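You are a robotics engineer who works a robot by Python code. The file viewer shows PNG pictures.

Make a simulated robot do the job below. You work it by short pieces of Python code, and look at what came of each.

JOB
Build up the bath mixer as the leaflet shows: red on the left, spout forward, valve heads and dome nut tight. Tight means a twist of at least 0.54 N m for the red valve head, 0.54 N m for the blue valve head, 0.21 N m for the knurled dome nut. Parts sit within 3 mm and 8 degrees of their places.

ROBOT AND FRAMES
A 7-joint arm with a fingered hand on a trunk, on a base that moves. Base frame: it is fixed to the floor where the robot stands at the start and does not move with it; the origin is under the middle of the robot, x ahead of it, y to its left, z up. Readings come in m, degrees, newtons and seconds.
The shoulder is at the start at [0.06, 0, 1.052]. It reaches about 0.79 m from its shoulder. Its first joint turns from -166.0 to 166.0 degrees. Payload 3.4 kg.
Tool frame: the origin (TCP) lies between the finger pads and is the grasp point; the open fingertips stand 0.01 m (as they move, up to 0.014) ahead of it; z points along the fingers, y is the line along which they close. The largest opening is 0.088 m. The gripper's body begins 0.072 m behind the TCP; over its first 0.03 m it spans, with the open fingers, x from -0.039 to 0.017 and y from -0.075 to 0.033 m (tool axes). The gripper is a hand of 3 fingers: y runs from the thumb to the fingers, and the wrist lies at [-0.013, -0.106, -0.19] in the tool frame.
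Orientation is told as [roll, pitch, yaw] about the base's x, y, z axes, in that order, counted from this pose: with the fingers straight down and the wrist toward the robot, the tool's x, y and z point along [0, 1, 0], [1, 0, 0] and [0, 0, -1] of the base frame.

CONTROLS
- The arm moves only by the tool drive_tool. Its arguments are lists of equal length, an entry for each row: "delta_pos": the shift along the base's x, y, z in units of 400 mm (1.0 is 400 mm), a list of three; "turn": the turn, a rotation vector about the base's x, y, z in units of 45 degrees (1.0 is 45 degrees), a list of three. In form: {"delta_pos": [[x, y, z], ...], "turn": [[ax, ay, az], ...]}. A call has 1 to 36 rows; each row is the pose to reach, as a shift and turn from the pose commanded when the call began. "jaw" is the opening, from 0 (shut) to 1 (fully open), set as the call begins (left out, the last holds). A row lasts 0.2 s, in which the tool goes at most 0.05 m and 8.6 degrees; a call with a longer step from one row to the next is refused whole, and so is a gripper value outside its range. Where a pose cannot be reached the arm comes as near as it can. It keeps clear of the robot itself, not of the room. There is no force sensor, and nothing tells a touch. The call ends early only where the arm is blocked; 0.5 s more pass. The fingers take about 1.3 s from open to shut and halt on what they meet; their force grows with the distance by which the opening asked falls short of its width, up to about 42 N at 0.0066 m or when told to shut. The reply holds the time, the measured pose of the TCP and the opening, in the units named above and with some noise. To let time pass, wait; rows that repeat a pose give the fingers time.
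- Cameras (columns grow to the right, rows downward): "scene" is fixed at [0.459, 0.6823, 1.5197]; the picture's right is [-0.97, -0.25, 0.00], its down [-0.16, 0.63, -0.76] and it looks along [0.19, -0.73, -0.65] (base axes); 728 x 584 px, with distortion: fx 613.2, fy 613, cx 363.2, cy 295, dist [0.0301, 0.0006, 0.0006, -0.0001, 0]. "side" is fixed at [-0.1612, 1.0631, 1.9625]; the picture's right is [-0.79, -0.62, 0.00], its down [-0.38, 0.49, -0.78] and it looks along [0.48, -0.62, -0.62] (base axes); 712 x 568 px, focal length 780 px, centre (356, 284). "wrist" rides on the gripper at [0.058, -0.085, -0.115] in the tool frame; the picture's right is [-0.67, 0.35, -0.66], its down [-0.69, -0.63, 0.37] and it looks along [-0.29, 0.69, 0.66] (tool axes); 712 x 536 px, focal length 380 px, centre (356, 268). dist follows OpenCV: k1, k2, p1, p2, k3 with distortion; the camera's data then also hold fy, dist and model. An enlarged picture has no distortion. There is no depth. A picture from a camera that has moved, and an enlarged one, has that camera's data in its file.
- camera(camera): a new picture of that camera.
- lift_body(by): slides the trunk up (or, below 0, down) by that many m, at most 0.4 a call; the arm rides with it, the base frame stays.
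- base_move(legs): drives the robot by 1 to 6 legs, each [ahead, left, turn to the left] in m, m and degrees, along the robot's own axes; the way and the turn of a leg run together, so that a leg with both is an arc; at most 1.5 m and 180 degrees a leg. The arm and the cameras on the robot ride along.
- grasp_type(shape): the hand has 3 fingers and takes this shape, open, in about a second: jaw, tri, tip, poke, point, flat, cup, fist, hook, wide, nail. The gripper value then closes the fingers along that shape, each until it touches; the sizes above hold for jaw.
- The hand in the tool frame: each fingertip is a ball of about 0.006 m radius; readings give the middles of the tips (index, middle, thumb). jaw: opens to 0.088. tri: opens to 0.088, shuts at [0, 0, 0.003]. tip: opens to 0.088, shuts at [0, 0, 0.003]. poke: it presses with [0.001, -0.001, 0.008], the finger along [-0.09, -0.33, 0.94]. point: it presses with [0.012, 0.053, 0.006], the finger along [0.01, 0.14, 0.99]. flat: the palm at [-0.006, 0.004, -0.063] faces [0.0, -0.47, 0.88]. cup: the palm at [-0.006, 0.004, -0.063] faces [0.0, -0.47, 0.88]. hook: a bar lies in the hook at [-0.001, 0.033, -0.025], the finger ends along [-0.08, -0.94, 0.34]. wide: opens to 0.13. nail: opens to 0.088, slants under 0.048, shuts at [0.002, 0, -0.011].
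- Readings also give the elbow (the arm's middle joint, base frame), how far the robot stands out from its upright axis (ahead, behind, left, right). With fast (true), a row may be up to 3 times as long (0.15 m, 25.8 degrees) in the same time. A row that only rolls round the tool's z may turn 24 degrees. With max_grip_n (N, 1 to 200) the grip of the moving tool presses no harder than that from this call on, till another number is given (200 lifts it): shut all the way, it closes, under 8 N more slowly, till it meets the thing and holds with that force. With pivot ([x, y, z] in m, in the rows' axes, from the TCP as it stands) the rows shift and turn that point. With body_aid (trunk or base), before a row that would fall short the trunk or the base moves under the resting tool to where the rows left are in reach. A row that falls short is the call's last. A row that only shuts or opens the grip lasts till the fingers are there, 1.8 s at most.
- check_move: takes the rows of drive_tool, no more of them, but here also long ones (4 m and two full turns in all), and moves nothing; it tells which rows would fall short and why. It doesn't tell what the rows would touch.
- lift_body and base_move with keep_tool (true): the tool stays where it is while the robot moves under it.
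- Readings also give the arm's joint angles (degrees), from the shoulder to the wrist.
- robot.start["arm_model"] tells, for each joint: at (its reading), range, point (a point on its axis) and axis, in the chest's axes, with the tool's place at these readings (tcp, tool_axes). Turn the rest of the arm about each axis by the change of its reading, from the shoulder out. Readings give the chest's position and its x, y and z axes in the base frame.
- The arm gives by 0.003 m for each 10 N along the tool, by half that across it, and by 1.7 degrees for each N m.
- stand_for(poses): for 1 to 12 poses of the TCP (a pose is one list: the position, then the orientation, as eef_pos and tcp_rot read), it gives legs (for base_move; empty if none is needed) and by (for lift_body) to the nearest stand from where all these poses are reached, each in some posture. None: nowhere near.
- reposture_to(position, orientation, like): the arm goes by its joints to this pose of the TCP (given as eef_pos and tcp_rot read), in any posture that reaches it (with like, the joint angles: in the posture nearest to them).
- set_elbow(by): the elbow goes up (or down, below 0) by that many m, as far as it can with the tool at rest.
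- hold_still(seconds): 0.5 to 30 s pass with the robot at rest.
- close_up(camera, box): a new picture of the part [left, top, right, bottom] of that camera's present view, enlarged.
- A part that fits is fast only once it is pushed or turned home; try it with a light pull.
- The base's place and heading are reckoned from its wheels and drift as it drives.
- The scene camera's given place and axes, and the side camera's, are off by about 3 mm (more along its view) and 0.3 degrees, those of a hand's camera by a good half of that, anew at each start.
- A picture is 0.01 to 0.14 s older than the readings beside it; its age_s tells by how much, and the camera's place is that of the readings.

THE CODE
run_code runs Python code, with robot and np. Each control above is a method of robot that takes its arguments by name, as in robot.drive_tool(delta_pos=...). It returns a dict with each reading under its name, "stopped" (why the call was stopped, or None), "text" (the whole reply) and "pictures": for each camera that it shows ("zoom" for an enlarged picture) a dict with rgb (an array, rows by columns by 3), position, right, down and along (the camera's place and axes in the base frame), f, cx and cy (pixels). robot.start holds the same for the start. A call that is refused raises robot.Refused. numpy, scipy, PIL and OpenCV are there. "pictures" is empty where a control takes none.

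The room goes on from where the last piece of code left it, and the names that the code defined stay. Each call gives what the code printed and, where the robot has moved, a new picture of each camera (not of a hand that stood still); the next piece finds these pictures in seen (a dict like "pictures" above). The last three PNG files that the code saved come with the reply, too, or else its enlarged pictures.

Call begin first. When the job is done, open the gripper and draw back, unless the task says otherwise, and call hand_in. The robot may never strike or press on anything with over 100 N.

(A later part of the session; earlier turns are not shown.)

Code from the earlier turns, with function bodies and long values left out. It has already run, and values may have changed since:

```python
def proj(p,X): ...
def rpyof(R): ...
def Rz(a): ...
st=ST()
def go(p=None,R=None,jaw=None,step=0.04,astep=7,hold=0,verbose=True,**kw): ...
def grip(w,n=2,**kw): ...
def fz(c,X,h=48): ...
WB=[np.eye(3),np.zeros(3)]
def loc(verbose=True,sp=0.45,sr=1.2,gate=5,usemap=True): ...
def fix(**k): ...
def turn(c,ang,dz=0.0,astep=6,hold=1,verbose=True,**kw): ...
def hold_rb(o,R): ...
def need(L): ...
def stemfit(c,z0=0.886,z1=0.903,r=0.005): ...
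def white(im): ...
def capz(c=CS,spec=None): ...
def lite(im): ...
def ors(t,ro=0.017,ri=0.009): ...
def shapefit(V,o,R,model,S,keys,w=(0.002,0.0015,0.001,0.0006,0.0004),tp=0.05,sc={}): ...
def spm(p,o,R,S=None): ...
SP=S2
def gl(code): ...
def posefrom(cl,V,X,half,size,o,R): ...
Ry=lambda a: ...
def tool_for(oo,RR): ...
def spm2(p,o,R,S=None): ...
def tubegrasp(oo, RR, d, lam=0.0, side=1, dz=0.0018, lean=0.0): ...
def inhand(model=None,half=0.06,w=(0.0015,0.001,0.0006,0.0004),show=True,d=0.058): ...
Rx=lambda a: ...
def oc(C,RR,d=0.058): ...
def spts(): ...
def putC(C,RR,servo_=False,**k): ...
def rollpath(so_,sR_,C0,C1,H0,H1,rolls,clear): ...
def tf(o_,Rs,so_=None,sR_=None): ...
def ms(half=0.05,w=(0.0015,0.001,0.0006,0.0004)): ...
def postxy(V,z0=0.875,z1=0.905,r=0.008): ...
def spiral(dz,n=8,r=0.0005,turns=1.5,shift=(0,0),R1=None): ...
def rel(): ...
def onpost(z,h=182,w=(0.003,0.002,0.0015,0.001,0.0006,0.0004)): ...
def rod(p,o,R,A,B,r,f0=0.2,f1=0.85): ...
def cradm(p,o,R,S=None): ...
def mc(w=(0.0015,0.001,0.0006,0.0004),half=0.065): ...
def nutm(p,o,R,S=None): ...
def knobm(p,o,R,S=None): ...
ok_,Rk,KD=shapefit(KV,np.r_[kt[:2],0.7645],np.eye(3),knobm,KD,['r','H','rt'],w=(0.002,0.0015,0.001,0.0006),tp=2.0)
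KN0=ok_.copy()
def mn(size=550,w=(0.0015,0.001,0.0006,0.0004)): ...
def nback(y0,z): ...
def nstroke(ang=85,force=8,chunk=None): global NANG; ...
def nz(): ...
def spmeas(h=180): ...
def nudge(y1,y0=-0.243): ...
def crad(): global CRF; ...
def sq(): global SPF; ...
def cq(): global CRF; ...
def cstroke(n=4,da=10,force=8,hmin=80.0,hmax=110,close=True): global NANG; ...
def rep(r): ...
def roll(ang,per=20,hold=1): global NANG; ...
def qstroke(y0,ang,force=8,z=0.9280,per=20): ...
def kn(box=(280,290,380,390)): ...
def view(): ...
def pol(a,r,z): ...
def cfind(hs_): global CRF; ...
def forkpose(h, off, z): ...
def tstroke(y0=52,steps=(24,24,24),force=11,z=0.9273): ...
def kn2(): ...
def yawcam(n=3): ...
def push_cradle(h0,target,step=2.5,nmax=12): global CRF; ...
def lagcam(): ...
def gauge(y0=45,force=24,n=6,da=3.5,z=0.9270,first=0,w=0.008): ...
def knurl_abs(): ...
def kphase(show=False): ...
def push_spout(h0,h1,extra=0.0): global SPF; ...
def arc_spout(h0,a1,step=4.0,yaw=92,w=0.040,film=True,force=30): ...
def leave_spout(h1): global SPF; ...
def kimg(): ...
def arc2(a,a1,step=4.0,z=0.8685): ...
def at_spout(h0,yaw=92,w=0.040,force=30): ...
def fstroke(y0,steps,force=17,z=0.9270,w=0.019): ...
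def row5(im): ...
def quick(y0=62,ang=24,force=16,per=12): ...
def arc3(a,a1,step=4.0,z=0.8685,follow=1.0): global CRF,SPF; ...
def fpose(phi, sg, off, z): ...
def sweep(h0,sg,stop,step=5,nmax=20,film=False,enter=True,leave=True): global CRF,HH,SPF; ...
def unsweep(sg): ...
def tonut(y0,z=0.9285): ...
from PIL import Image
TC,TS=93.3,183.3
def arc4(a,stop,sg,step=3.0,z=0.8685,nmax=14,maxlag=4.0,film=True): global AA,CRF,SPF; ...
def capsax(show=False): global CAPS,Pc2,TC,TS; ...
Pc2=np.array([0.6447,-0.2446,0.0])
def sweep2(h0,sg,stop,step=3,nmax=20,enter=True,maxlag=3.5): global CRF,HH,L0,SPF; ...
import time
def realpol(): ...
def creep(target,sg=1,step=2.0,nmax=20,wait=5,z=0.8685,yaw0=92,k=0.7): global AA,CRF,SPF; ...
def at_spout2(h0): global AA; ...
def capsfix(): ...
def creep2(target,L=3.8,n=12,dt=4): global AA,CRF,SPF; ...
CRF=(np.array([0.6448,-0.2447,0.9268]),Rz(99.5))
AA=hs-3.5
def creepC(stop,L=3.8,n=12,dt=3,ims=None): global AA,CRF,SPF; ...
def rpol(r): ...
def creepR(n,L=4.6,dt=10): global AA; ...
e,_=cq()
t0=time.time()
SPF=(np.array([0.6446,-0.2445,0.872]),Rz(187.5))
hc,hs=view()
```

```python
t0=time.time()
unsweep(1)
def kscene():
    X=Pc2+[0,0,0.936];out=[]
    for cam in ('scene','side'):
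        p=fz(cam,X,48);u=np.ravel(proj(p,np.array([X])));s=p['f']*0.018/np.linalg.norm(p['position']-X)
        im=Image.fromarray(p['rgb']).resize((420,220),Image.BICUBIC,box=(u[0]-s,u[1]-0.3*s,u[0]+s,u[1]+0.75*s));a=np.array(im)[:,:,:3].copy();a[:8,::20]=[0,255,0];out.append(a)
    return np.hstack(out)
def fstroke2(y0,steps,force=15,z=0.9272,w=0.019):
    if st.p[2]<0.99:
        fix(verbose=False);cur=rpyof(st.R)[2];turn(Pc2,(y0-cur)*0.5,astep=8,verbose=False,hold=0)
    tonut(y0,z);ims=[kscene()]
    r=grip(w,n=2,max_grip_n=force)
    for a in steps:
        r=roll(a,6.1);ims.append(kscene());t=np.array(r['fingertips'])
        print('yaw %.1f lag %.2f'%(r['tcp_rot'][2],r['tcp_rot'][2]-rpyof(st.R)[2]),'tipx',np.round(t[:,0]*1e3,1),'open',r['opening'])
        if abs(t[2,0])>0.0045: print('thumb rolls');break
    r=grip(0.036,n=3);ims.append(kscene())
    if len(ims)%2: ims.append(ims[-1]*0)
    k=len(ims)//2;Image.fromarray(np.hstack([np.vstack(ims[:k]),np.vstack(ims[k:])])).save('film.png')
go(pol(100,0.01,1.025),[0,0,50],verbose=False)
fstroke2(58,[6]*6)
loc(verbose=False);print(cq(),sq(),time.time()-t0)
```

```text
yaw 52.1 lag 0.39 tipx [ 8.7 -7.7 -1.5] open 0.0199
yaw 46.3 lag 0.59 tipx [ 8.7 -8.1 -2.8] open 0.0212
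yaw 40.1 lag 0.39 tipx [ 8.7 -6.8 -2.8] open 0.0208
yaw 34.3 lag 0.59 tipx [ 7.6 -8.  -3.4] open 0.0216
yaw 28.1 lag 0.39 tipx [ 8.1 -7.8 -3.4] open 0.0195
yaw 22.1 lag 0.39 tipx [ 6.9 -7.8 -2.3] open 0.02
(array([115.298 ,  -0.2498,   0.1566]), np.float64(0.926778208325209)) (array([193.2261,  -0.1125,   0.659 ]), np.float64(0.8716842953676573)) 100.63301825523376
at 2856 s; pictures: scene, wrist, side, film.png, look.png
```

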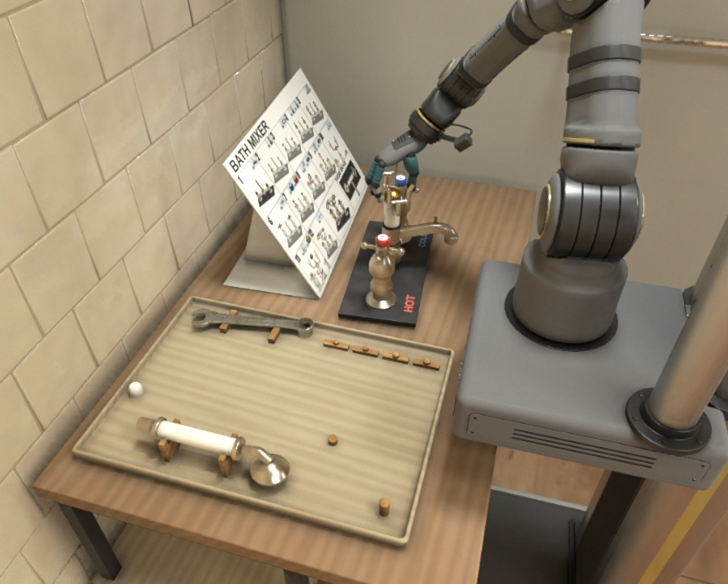

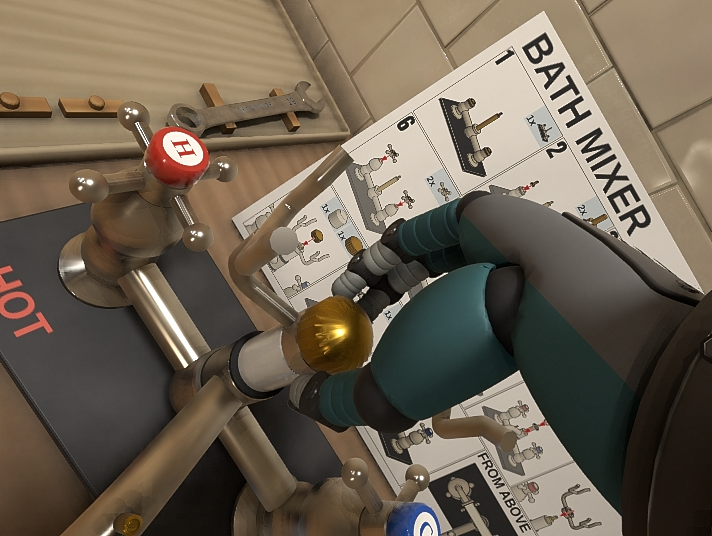

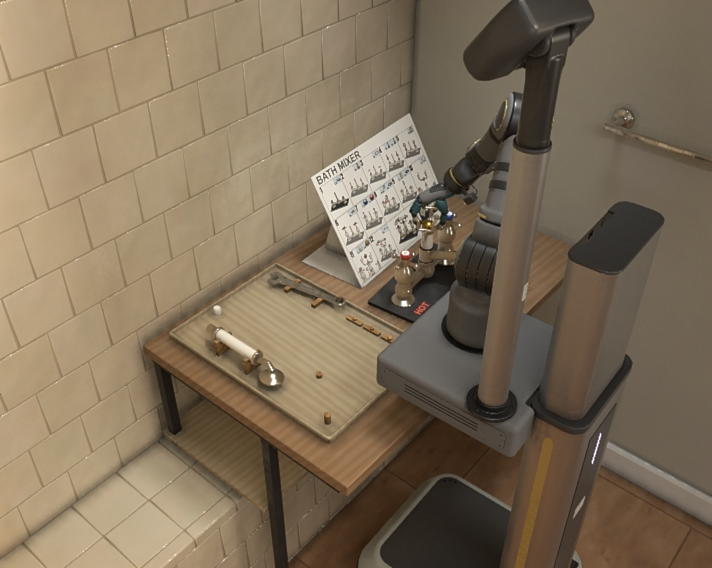

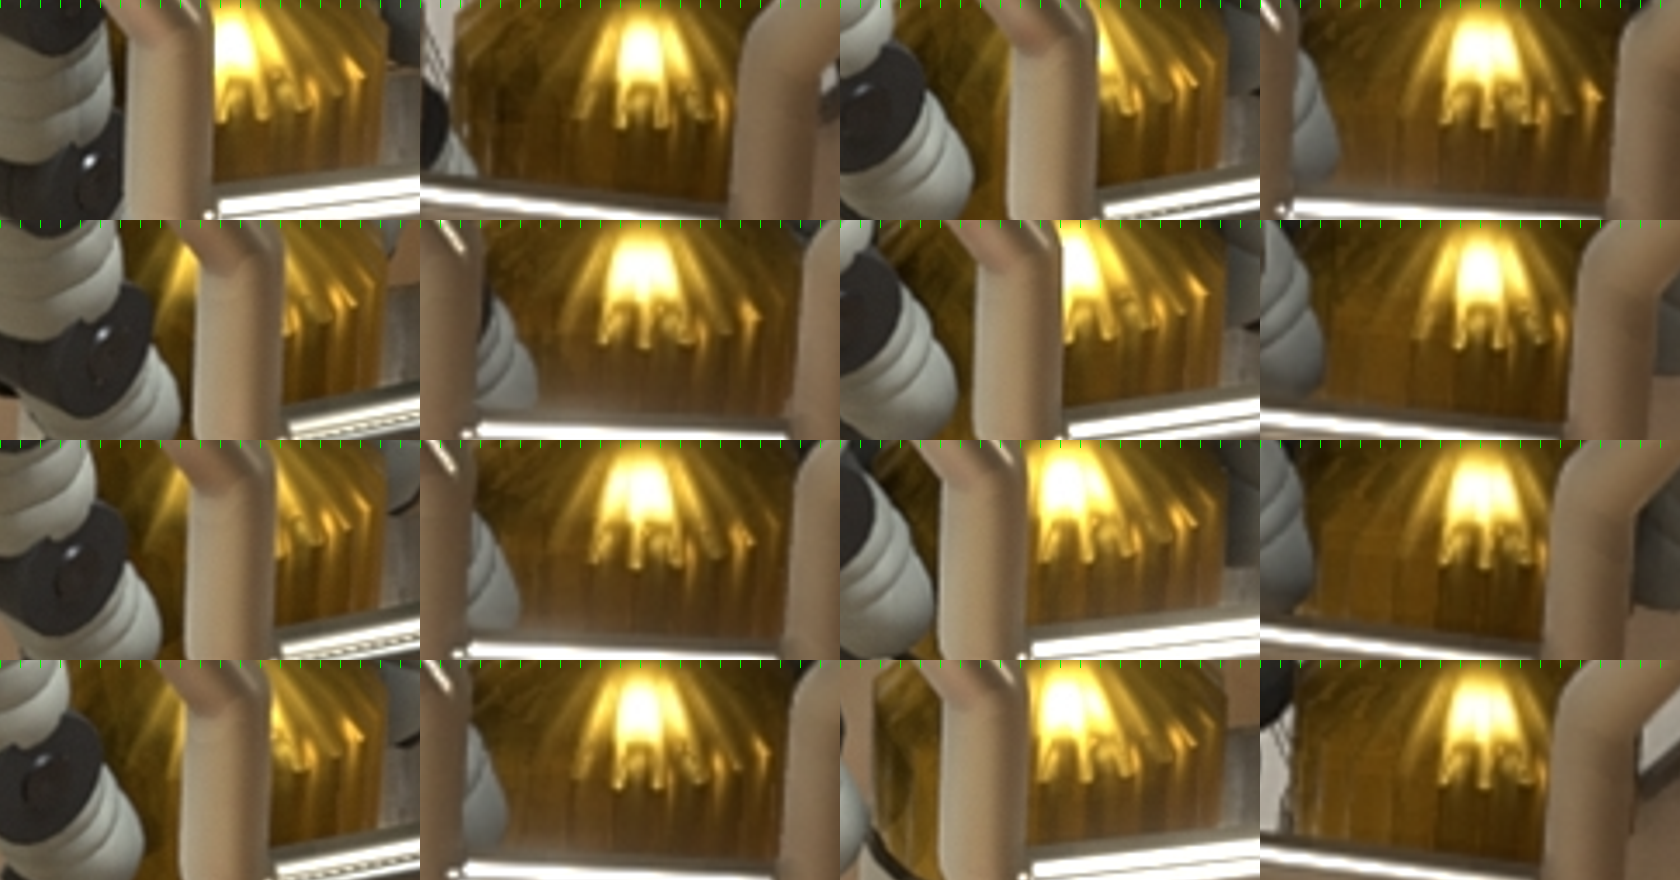

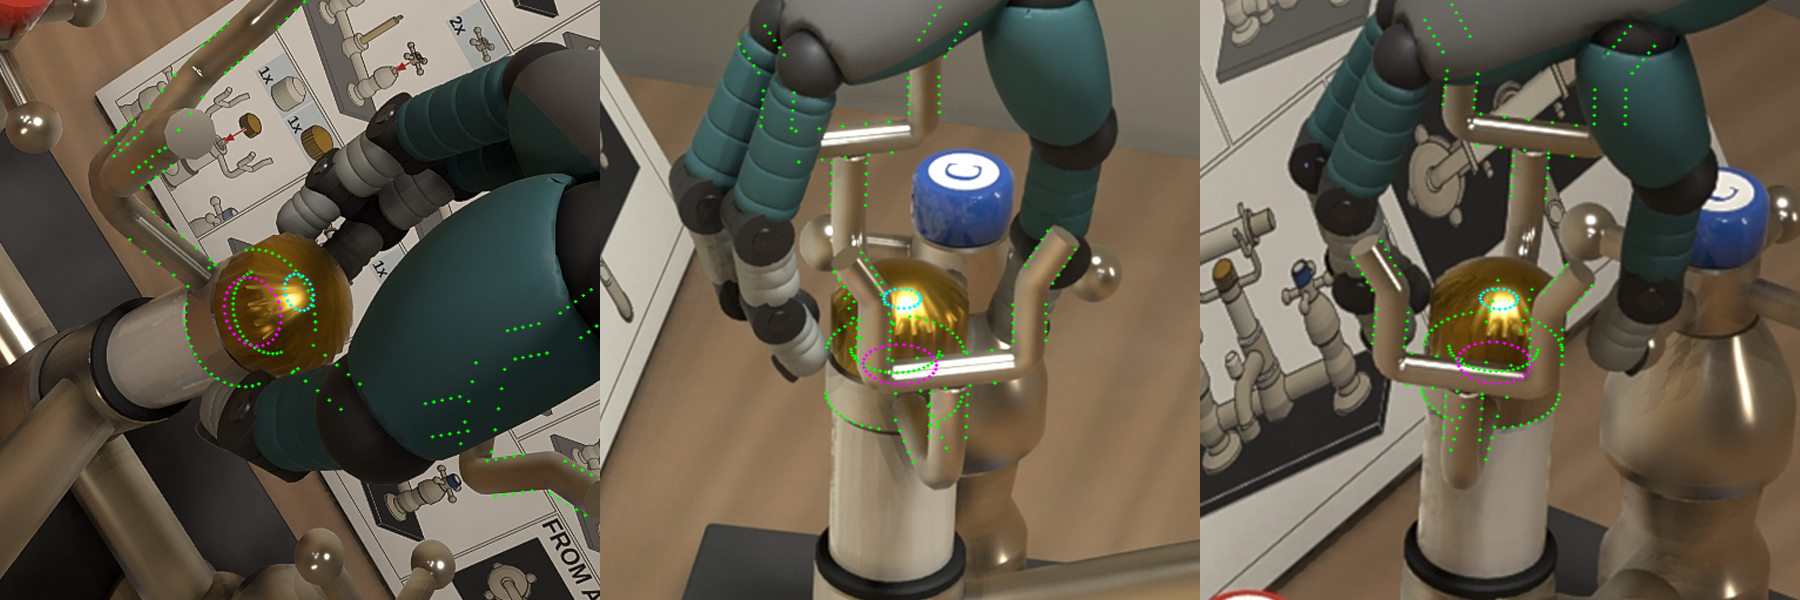

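```python
t0=time.time()
fstroke2(55,[6]*6)
loc(verbose=False);CRF=(CRF[0],Rz(-2)@CRF[1]);print(cq(),sq(),time.time()-t0)
```

```text
yaw 49.2 lag 0.01 tipx [ 7.6 -7.   1.5] open 0.0213
yaw 43.3 lag 0.11 tipx [ 7.6 -7.   1.5] open 0.0202
yaw 37.4 lag 0.21 tipx [ 7.6 -8.1  0.8] open 0.0202
yaw 31.2 lag 0.01 tipx [ 7.3 -8.   0.1] open 0.0186
yaw 24.9 lag -0.29 tipx [ 7.8 -7.4 -1.3] open 0.0178
yaw 19.1 lag -0.09 tipx [ 8.1 -7.5 -1.8] open 0.0203
(array([115.8018,  -0.3558,   0.0654]), np.float64(0.9268391188823847)) (array([193.6481,   0.0597,   0.1262]), np.float64(0.8719060872089085)) 79.11380386352539
at 2868 s; pictures: scene, wrist, side, film.png, look.png
```

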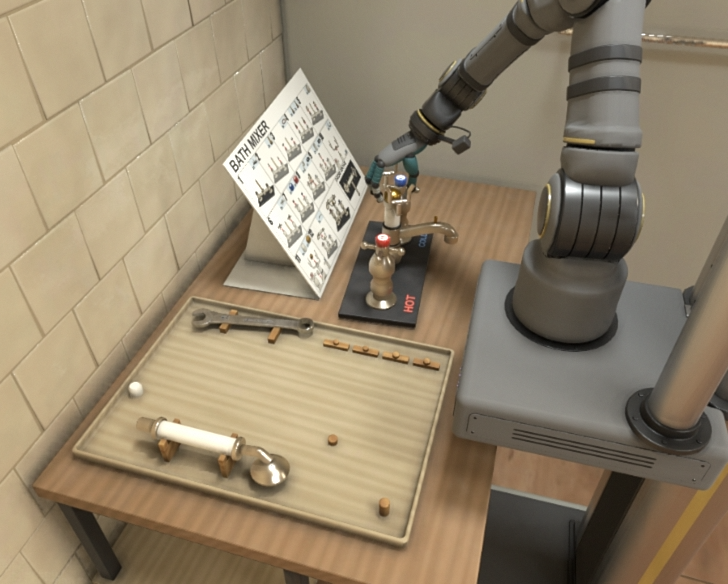

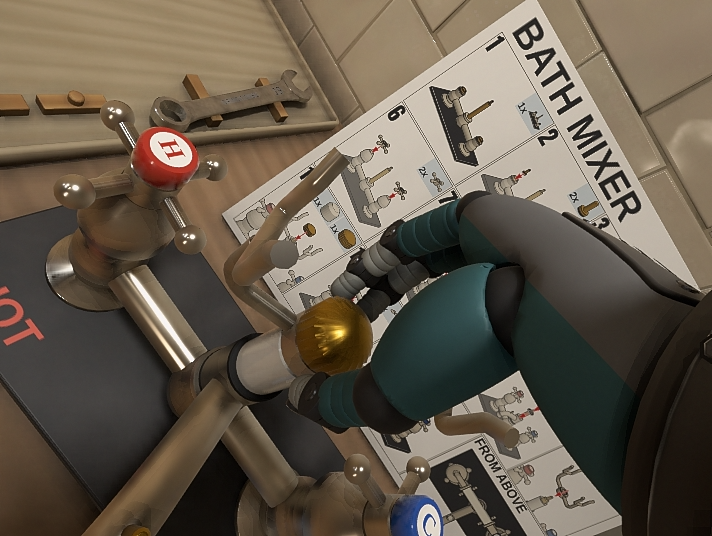

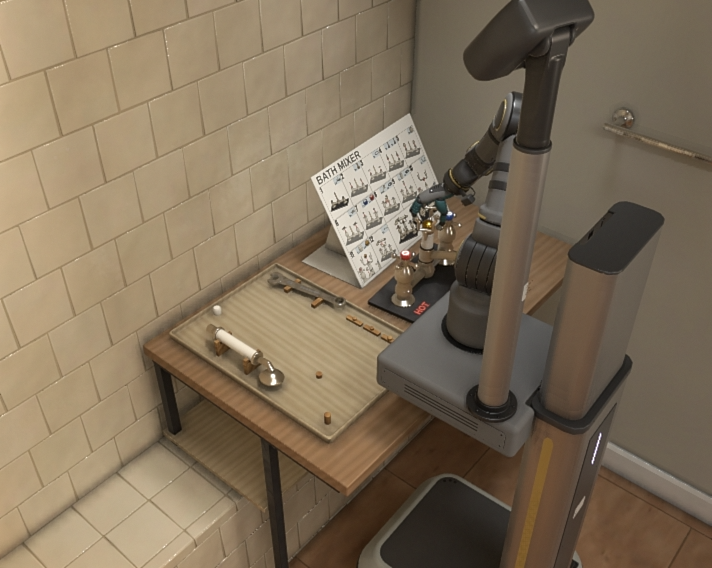

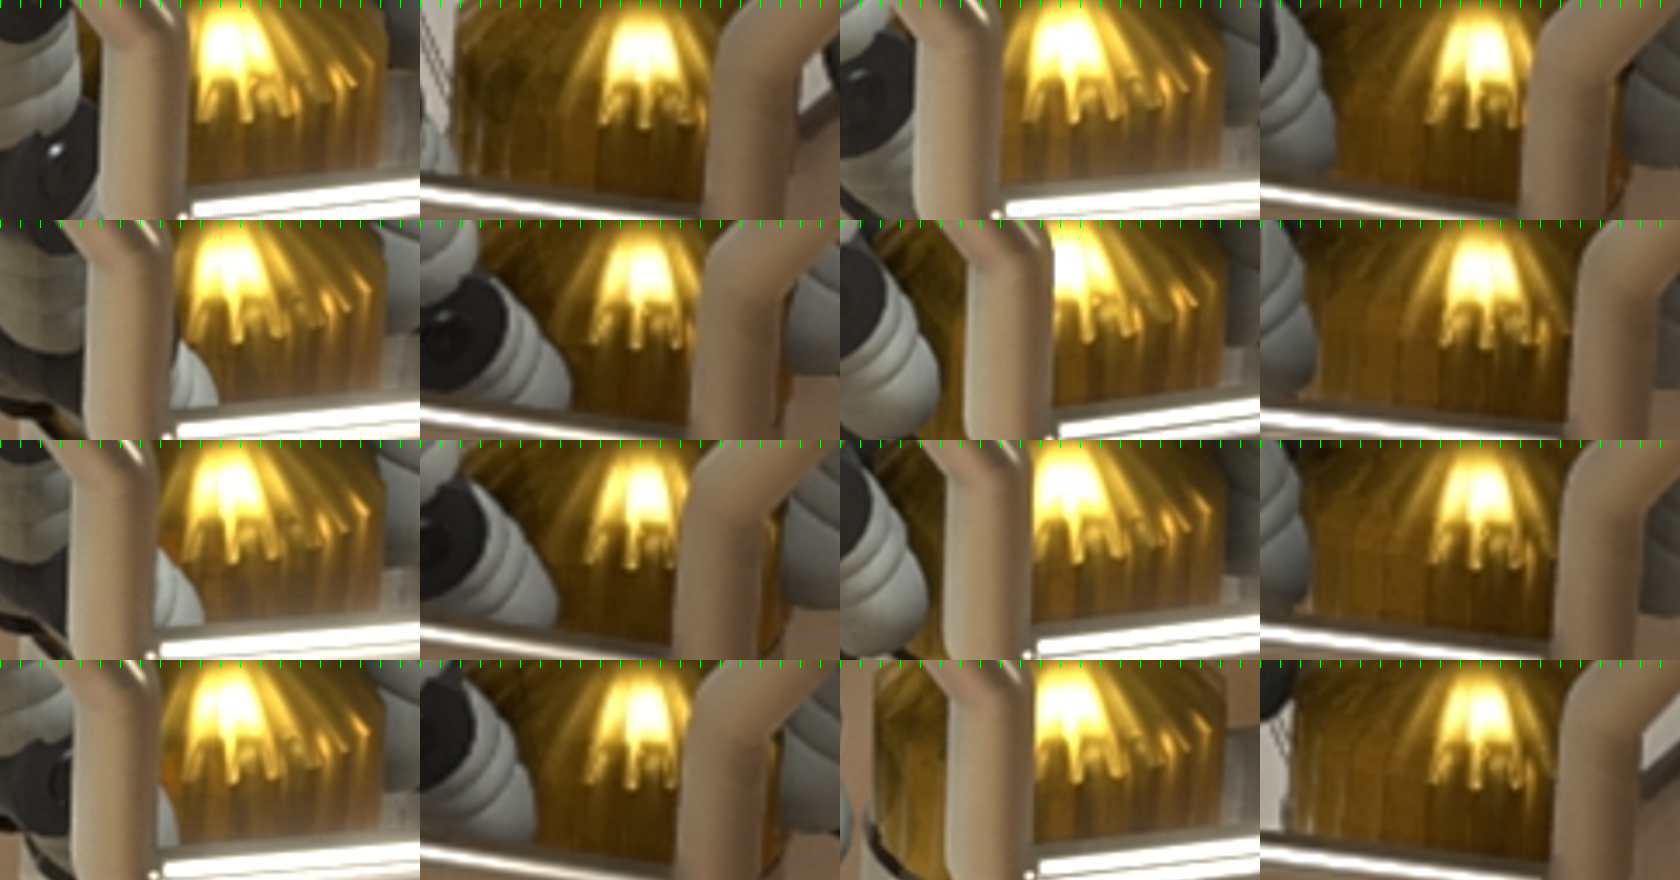

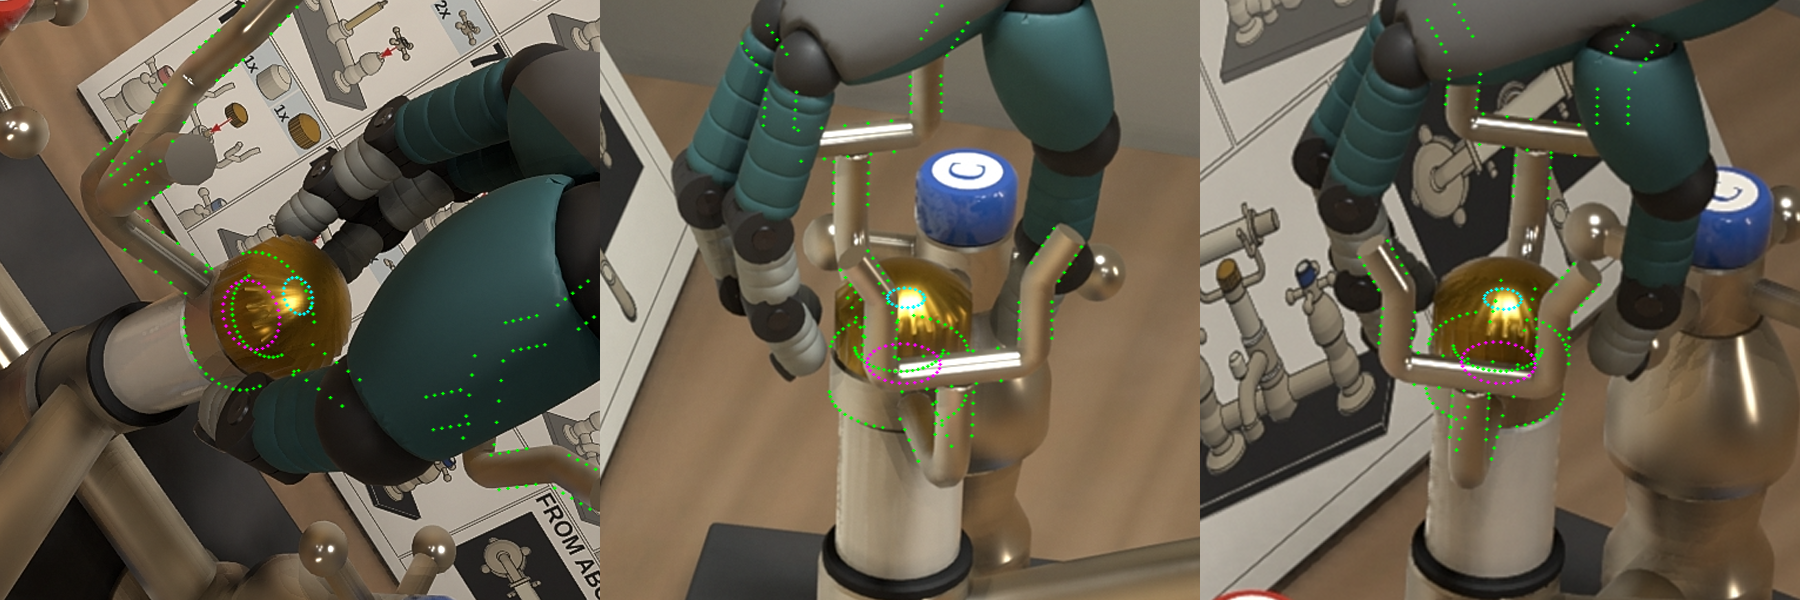

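```python
t0=time.time()
fix(verbose=False);go(st.p+[0,0,0.085],verbose=False)
kimg_old=kimg;kimg=kscene
sweep2(115.8,-1,lambda c_,s_: (c_-TC-6) if (s_-TS)>0.27*(c_-TC)+0.3 else 0,step=4,nmax=6)
print(time.time()-t0)
```

```text
start HH 111.8 [114.8  -0.3   0. ] [193.6   0.1   0.7] [-0.2  0.2 -0.3]
HH 107.8 d -6.0 cr [113.7  -0.3   0. ] sp [193.   -0.1   0.4] lag [0.6 0.9 0.2] [ 8.  42.5 -7.2 41.8] [0.0, -0.3, 18.0]
HH 103.8 d -7.4 cr [111.1  -0.2   0. ] sp [192.7  -0.    0.4] lag [ 0.8  0.7 -0.1] [ 8.2 42.8 -7.2 41.8] [-0.3, -0.4, 14.1]
HH 99.8 d -8.4 cr [108.2  -0.3  -0. ] sp [191.9  -0.1   0.4] lag [1.1 1.  0.6] [ 8.2 42.8 -7.2 41.8] [0.1, -0.3, 10.1]
HH 95.8 d -8.4 cr [104.2  -0.3   0.1] sp [191.2   0.1   0.6] lag [1.6 0.5 0.2] [ 8.3 44.1 -7.2 41.8] [0.2, -0.3, 6.0]
HH 91.8 d -7.4 cr [99.2 -0.2  0.2] sp [189.9  -0.    0.8] lag [ 0.7  0.2 -0.2] [ 8.3 44.1 -7.2 41.8] [0.0, -0.3, 2.0]
200.0894045829773
at 2880 s; pictures: scene, wrist, side, look.png, film.png
```

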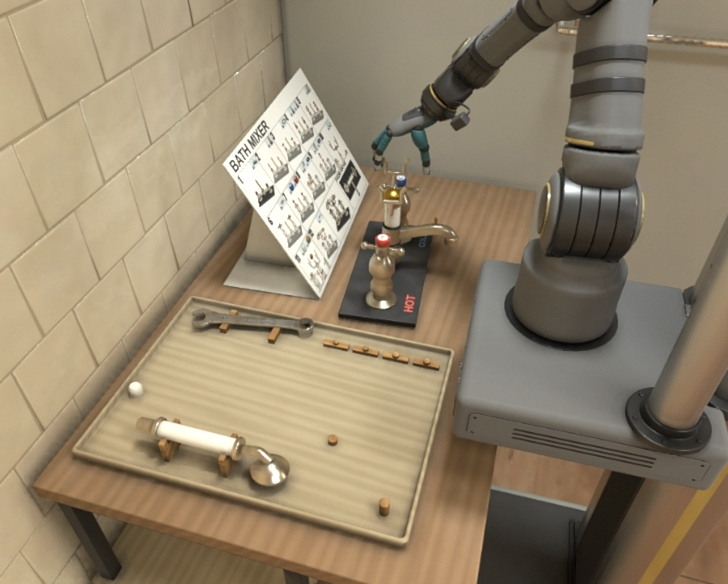

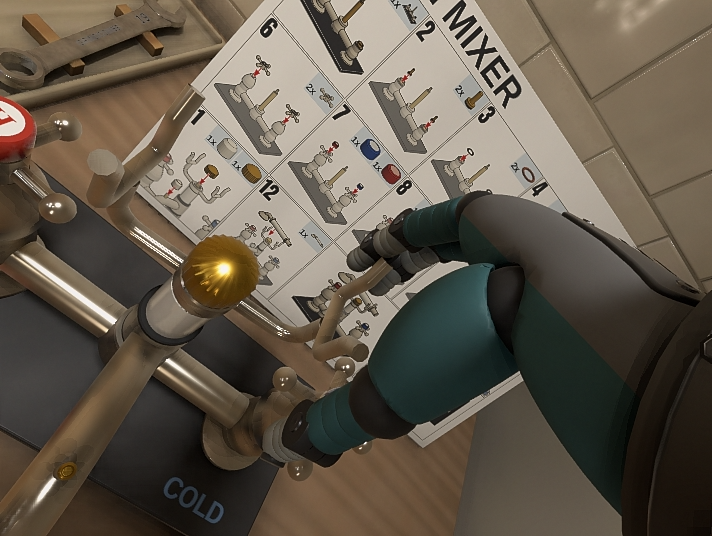

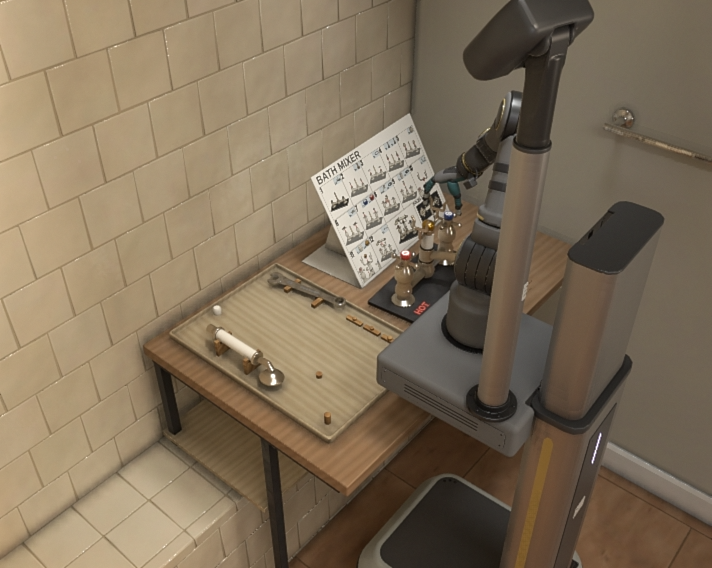

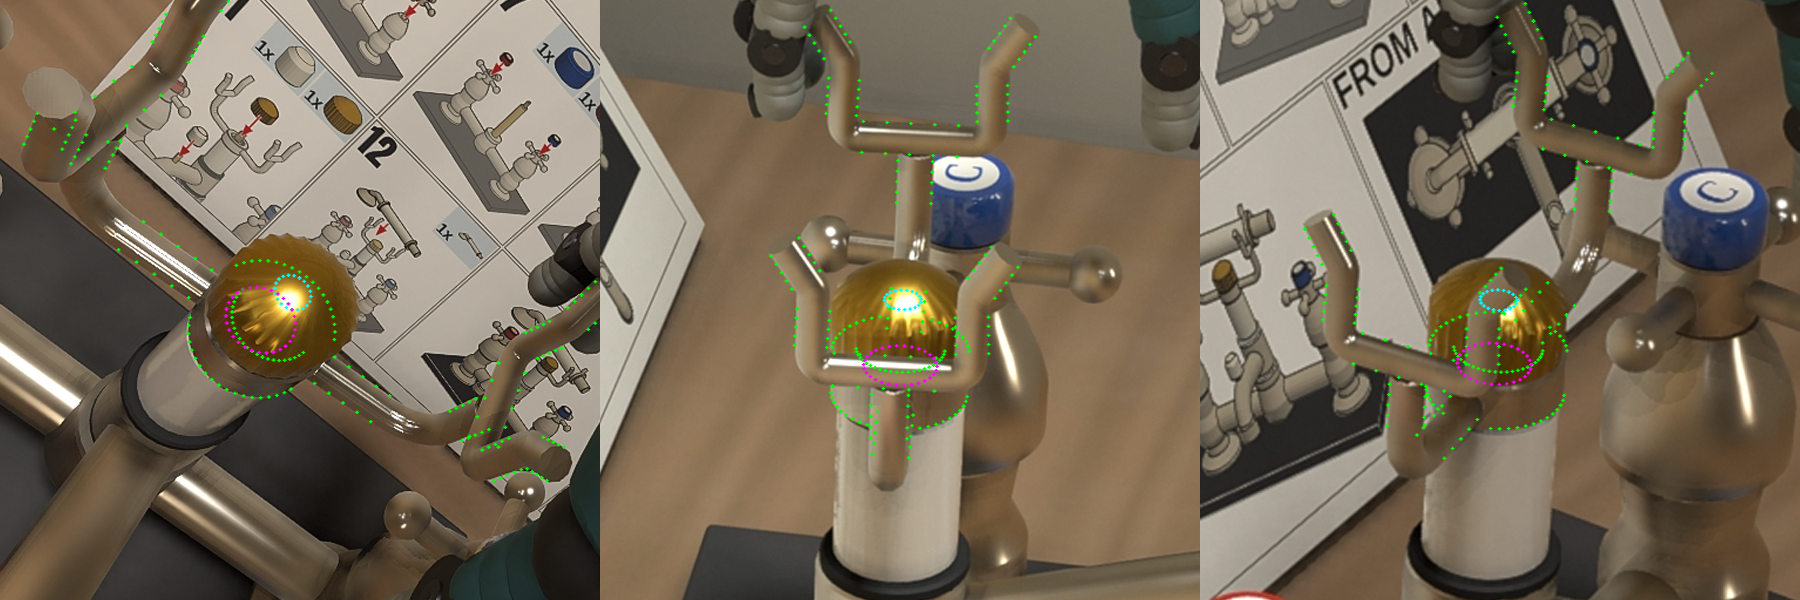

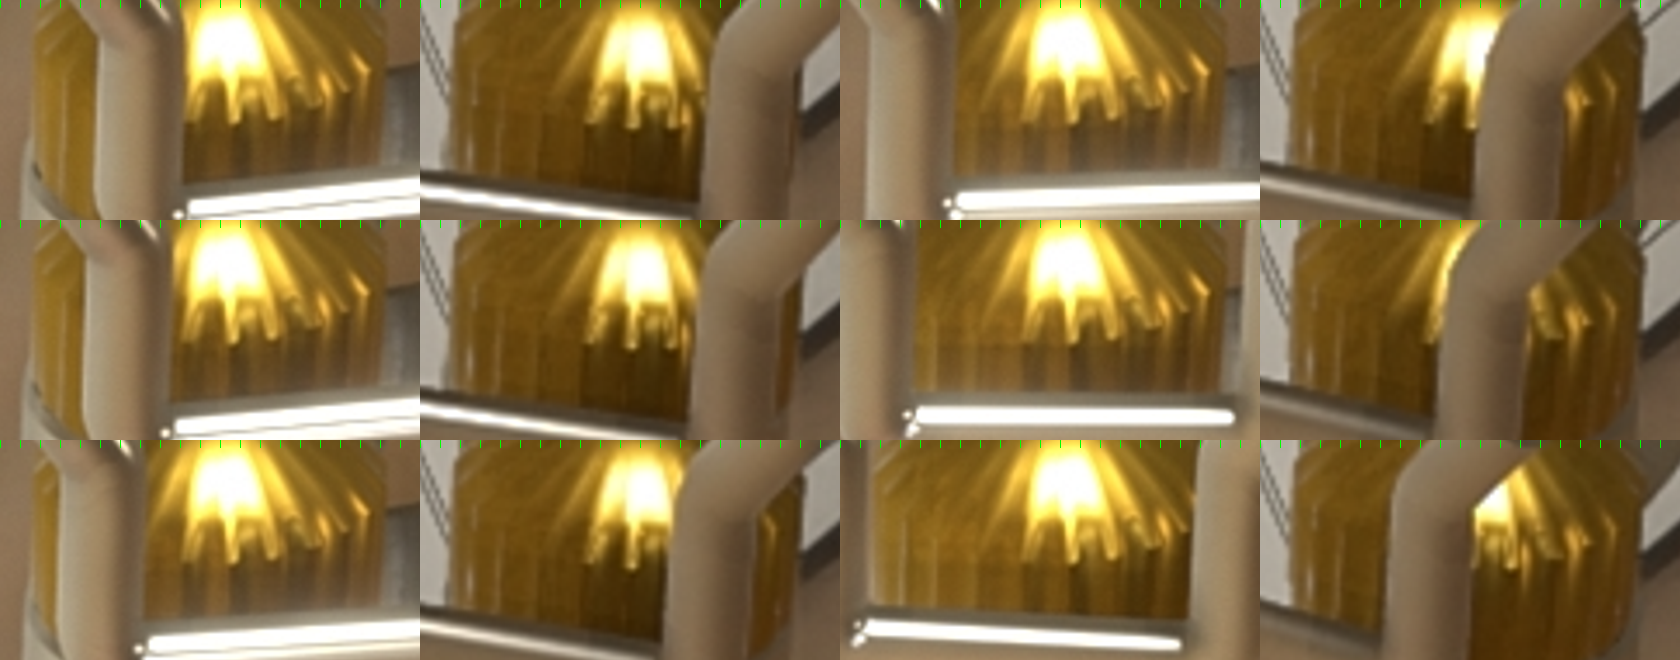

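```python
t0=time.time()
unsweep(-1)
go([0.58,-0.243,1.02],[0,0,30],verbose=False)
at_spout(189.8)
AA=189.8-5.5;go(pol(AA,0.092,0.8685),step=0.003,hold=1,verbose=False)
for k in range(5):
    AA-=1.1;r=go(pol(AA,0.092,0.8685),step=0.003,hold=2,verbose=False);lag=(rpol(r)-AA)*1.606;print(round(AA,2),round(lag,1))
    if lag>3.5: break
creepR(9,L=5.0,dt=12)
loc(verbose=False);CRF=(CRF[0],Rz(-2.5)@CRF[1]);e,_=cq();print(np.round(e,1),capsfix(),time.time()-t0)
```

```text
servo 1 [ 552.7 -261.   868.1] [ 0.3  -0.21 91.7 ] open 0.0389 q [80.8, 47.1, 26.2, 95.8, -0.7, 73.3, -148.0]
183.2 0.3
182.1 -0.6
181.0 1.0
179.9 1.9
178.8 2.9
AA 178.80 real 180.83 lag 3.3 t 2911 wall 63 [  0.7 -27.3   2.6]
AA 178.20 real 180.43 lag 3.6 t 2923 wall 98 [  0.7 -27.3   2.6]
AA 177.60 real 180.93 lag 5.4 t 2936 wall 136 [  0.  -26.8   2.9]
AA 177.60 real 180.59 lag 4.8 t 2949 wall 173 [  0.  -26.8   2.9]
AA 177.60 real 179.27 lag 2.7 t 2962 wall 210 [  0.  -26.8   2.9]
AA 177.00 real 179.23 lag 3.6 t 2974 wall 247 [  0.  -26.8   2.9]
AA 176.40 real 179.08 lag 4.3 t 2987 wall 285 [  0.  -27.3   2.2]
AA 175.96 real 178.30 lag 3.8 t 3000 wall 322 [  0.7 -27.    2.9]
AA 175.36 real 178.13 lag 4.4 t 3013 wall 358 [ -0.1 -26.5   3.2]
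[95.3 -0.3  0.2] (array([ 638.9, -144. ,  650.2, -342.8]), np.float64(93.25)) 379.59889483451843
at 3013 s; pictures: scene, wrist, side, look.png
```

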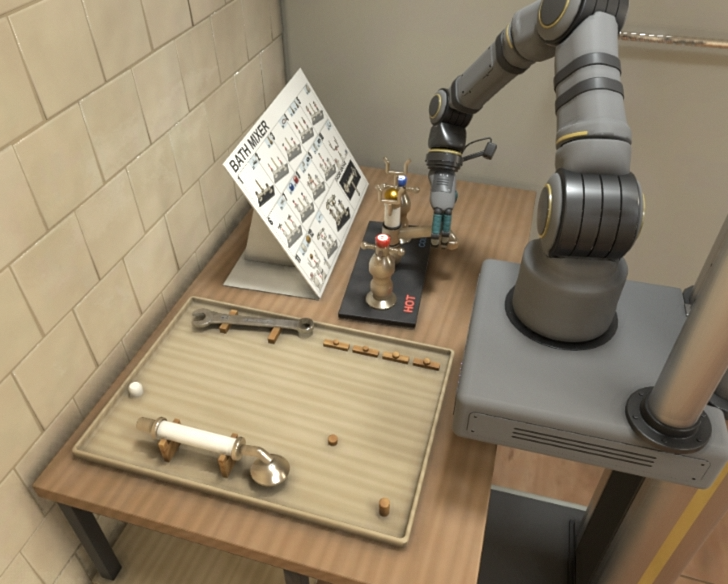

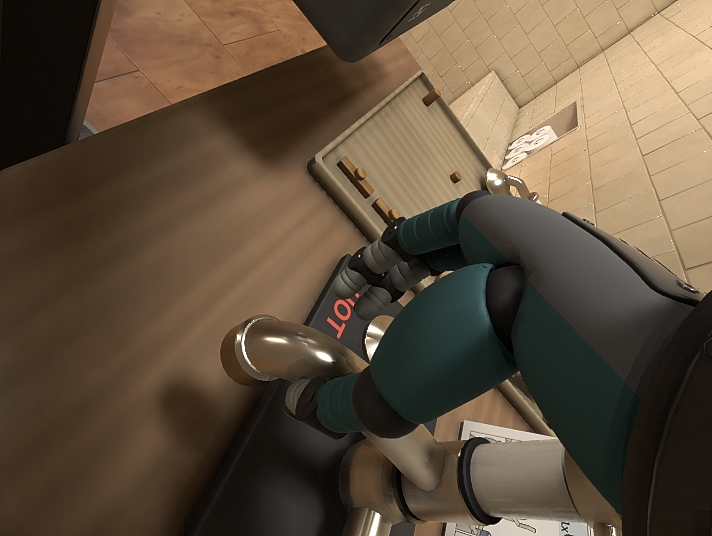

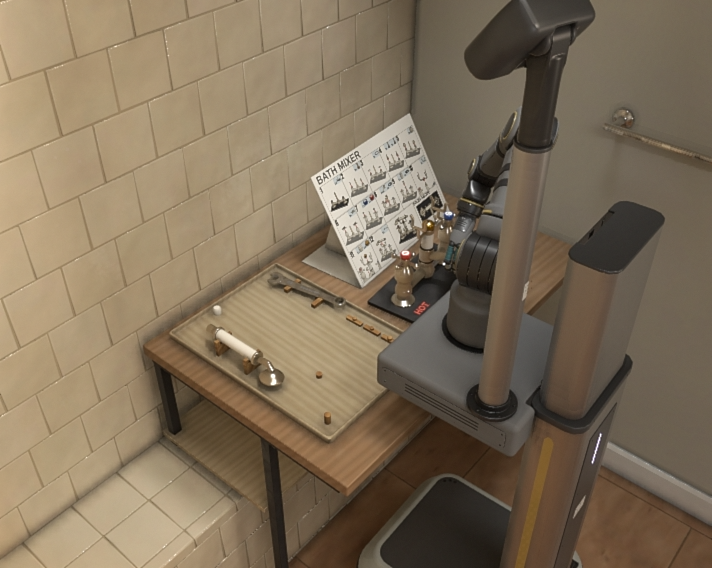

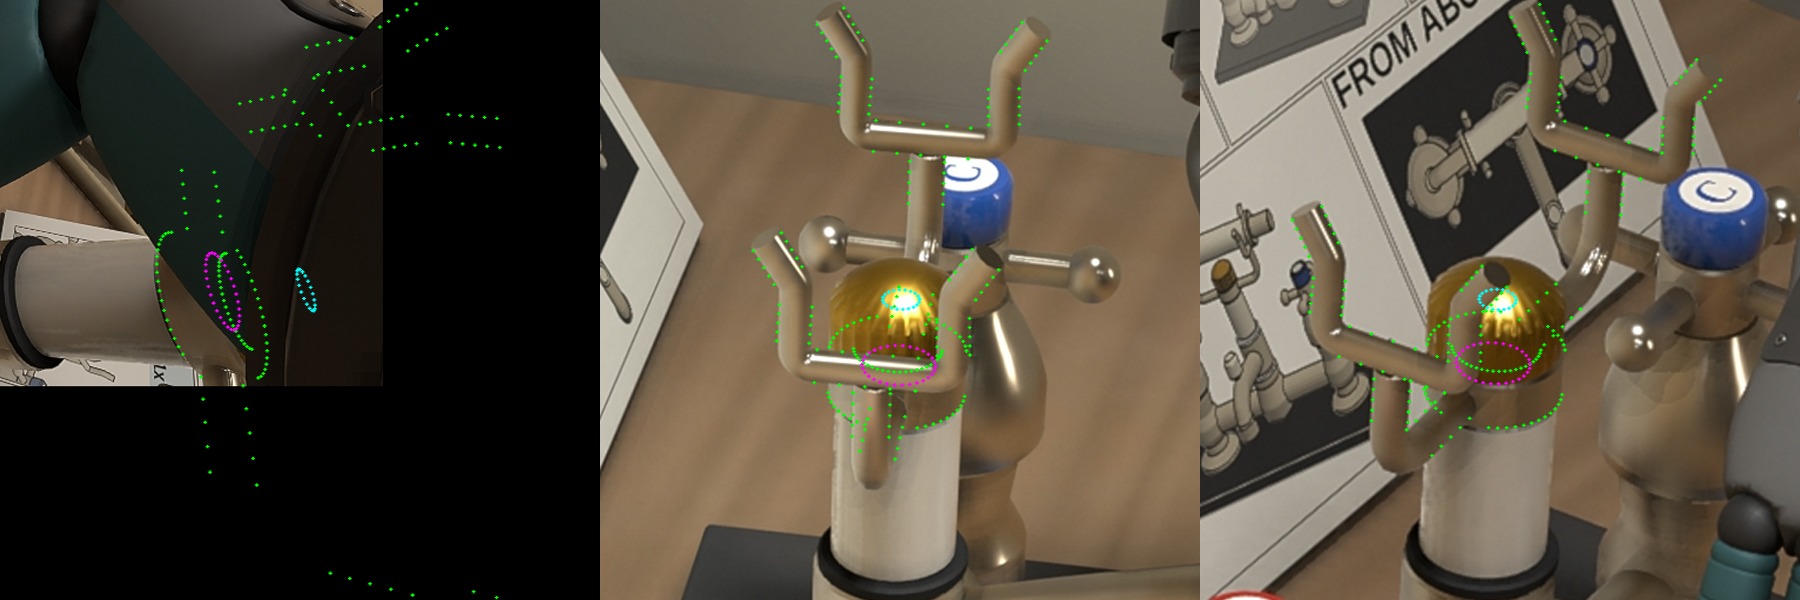

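```python
t0=time.time()
AA-=0.3;go(pol(AA,0.092,0.8685),step=0.003,verbose=False)
creepR(8,L=5.0,dt=12)
loc(verbose=False);CRF=(CRF[0],Rz(-2.2)@CRF[1]);e,_=cq();print(np.round(e,1),time.time()-t0)
```

```text
AA 175.06 real 177.14 lag 3.3 t 3026 wall 34 [ -0.1 -26.5   3.2]
AA 174.46 real 176.16 lag 2.7 t 3039 wall 69 [ -0.1 -26.5   3.2]
AA 173.86 real 176.59 lag 4.4 t 3052 wall 105 [ -0.1 -26.5   3.2]
AA 173.47 real 176.06 lag 4.2 t 3065 wall 140 [  0.2 -27.1   1.6]
AA 172.95 real 175.91 lag 4.8 t 3078 wall 175 [  0.1 -26.4   1.9]
AA 172.80 real 174.36 lag 2.5 t 3091 wall 218 [ -0.2 -26.9   2.4]
AA 172.20 real 174.12 lag 3.1 t 3103 wall 253 [ -0.2 -26.9   2.4]
AA 171.60 real 174.41 lag 4.5 t 3116 wall 295 [ -0.8 -26.8   2.9]
[92.9 -0.3  0.3] 307.1506986618042
at 3116 s; pictures: scene, wrist, side, look.png
```

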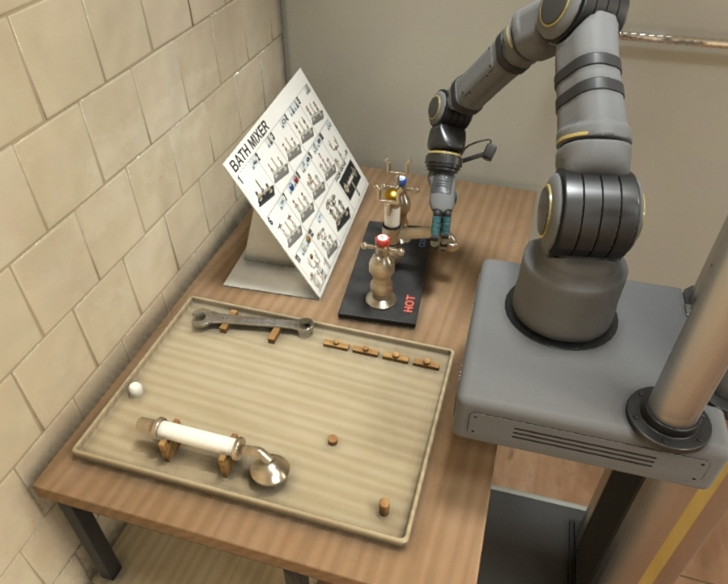

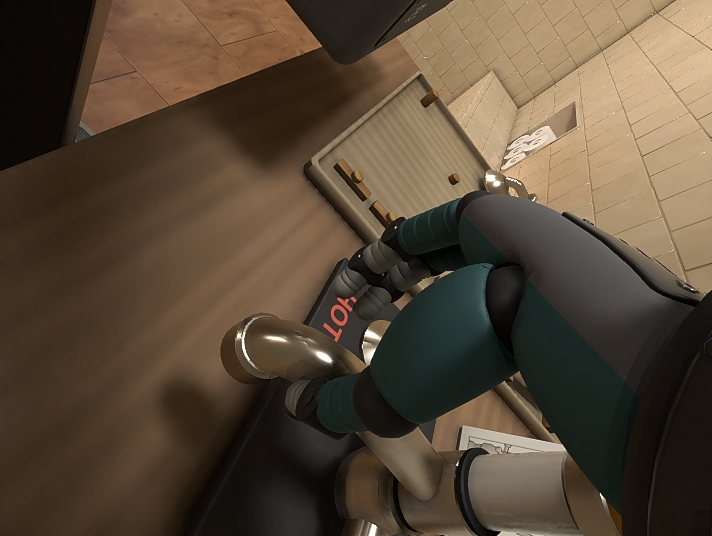

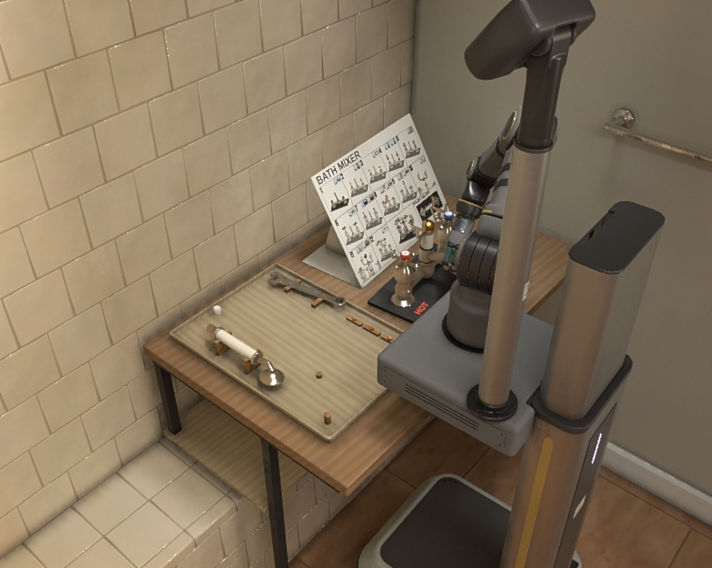

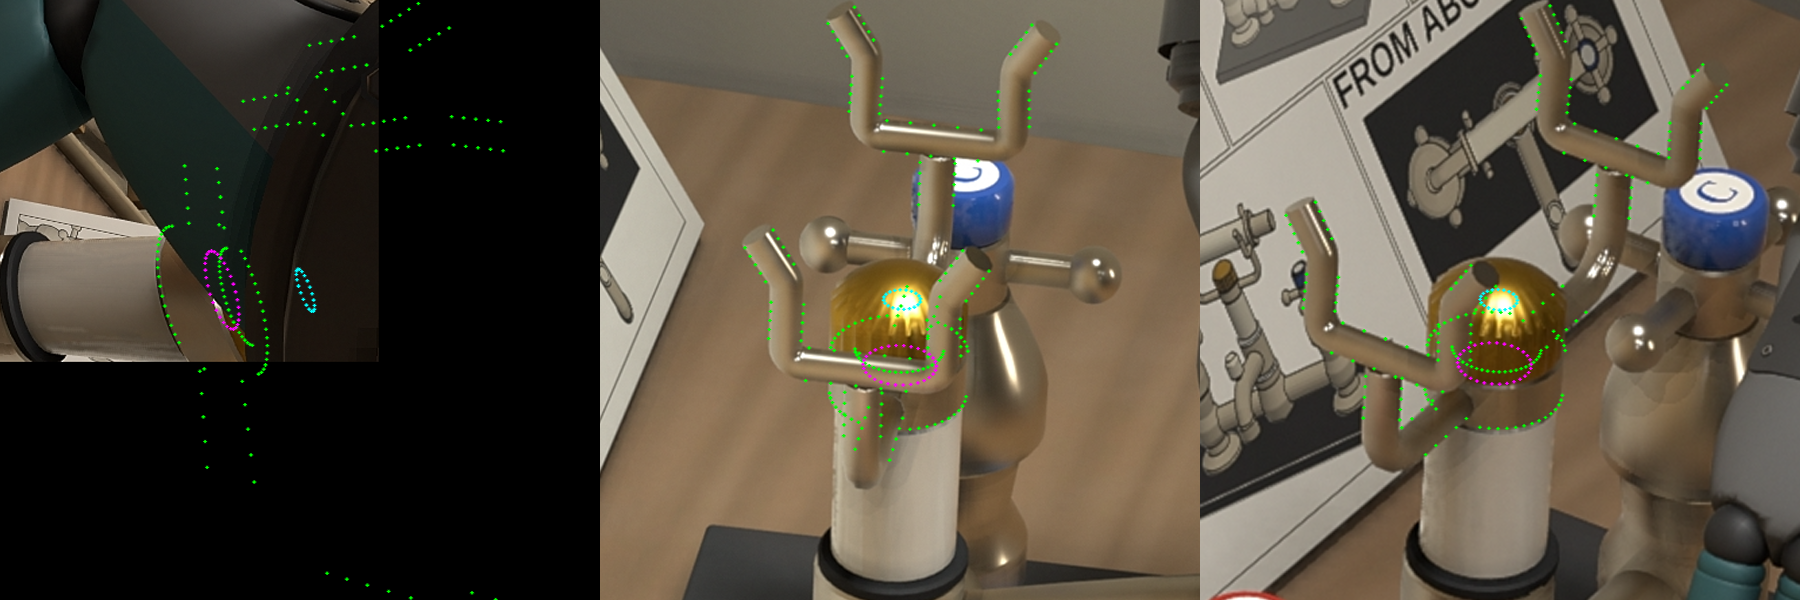

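```python
t0=time.time()
leave_spout(182)
SPF=(np.array([0.6446,-0.2445,0.872]),Rz(182.5))
go(pol(183,0.09,1.03),[0,0,55],verbose=False)
hc,hs=view()
capsax()
Image.fromarray(kscene()).save('film.png')
print(time.time()-t0)
print(KD,KN0,SP)
```

```text
free [-0.4  0.7  0.9] [0.4, -0.2, 91.7]
VIEW cradle [93.38 -0.42  0.33] 927.0 spout [182.65  -0.14   0.18] 872.0
caps [[639.2, -143.8, 913.8], [650.1, -342.6, 914.5]] axis 93.15 [ 644.7 -243.2  914.1] cradle o [ 644.6 -244.1  927. ] spout o [ 644.9 -243.6  872. ]
55.84694528579712
{'r': np.float64(9.93736150597546), 'H': np.float64(17.31795173195165), 'rt': np.float64(7.037816314167426)} [0.9629 0.1559 0.7646] {'rh': 17.05, 'rb': 9.4, 'tz0': -23.0, 'sl': 0.243, 'rt': 10.5, 'pd': 80.0, 'pz': 19.3, 'nd': 112.0, 'rn': 12.7, 'H': 34.0, 'rf': 16.2}
at 3124 s; pictures: scene, wrist, side, look.png, film.png
```

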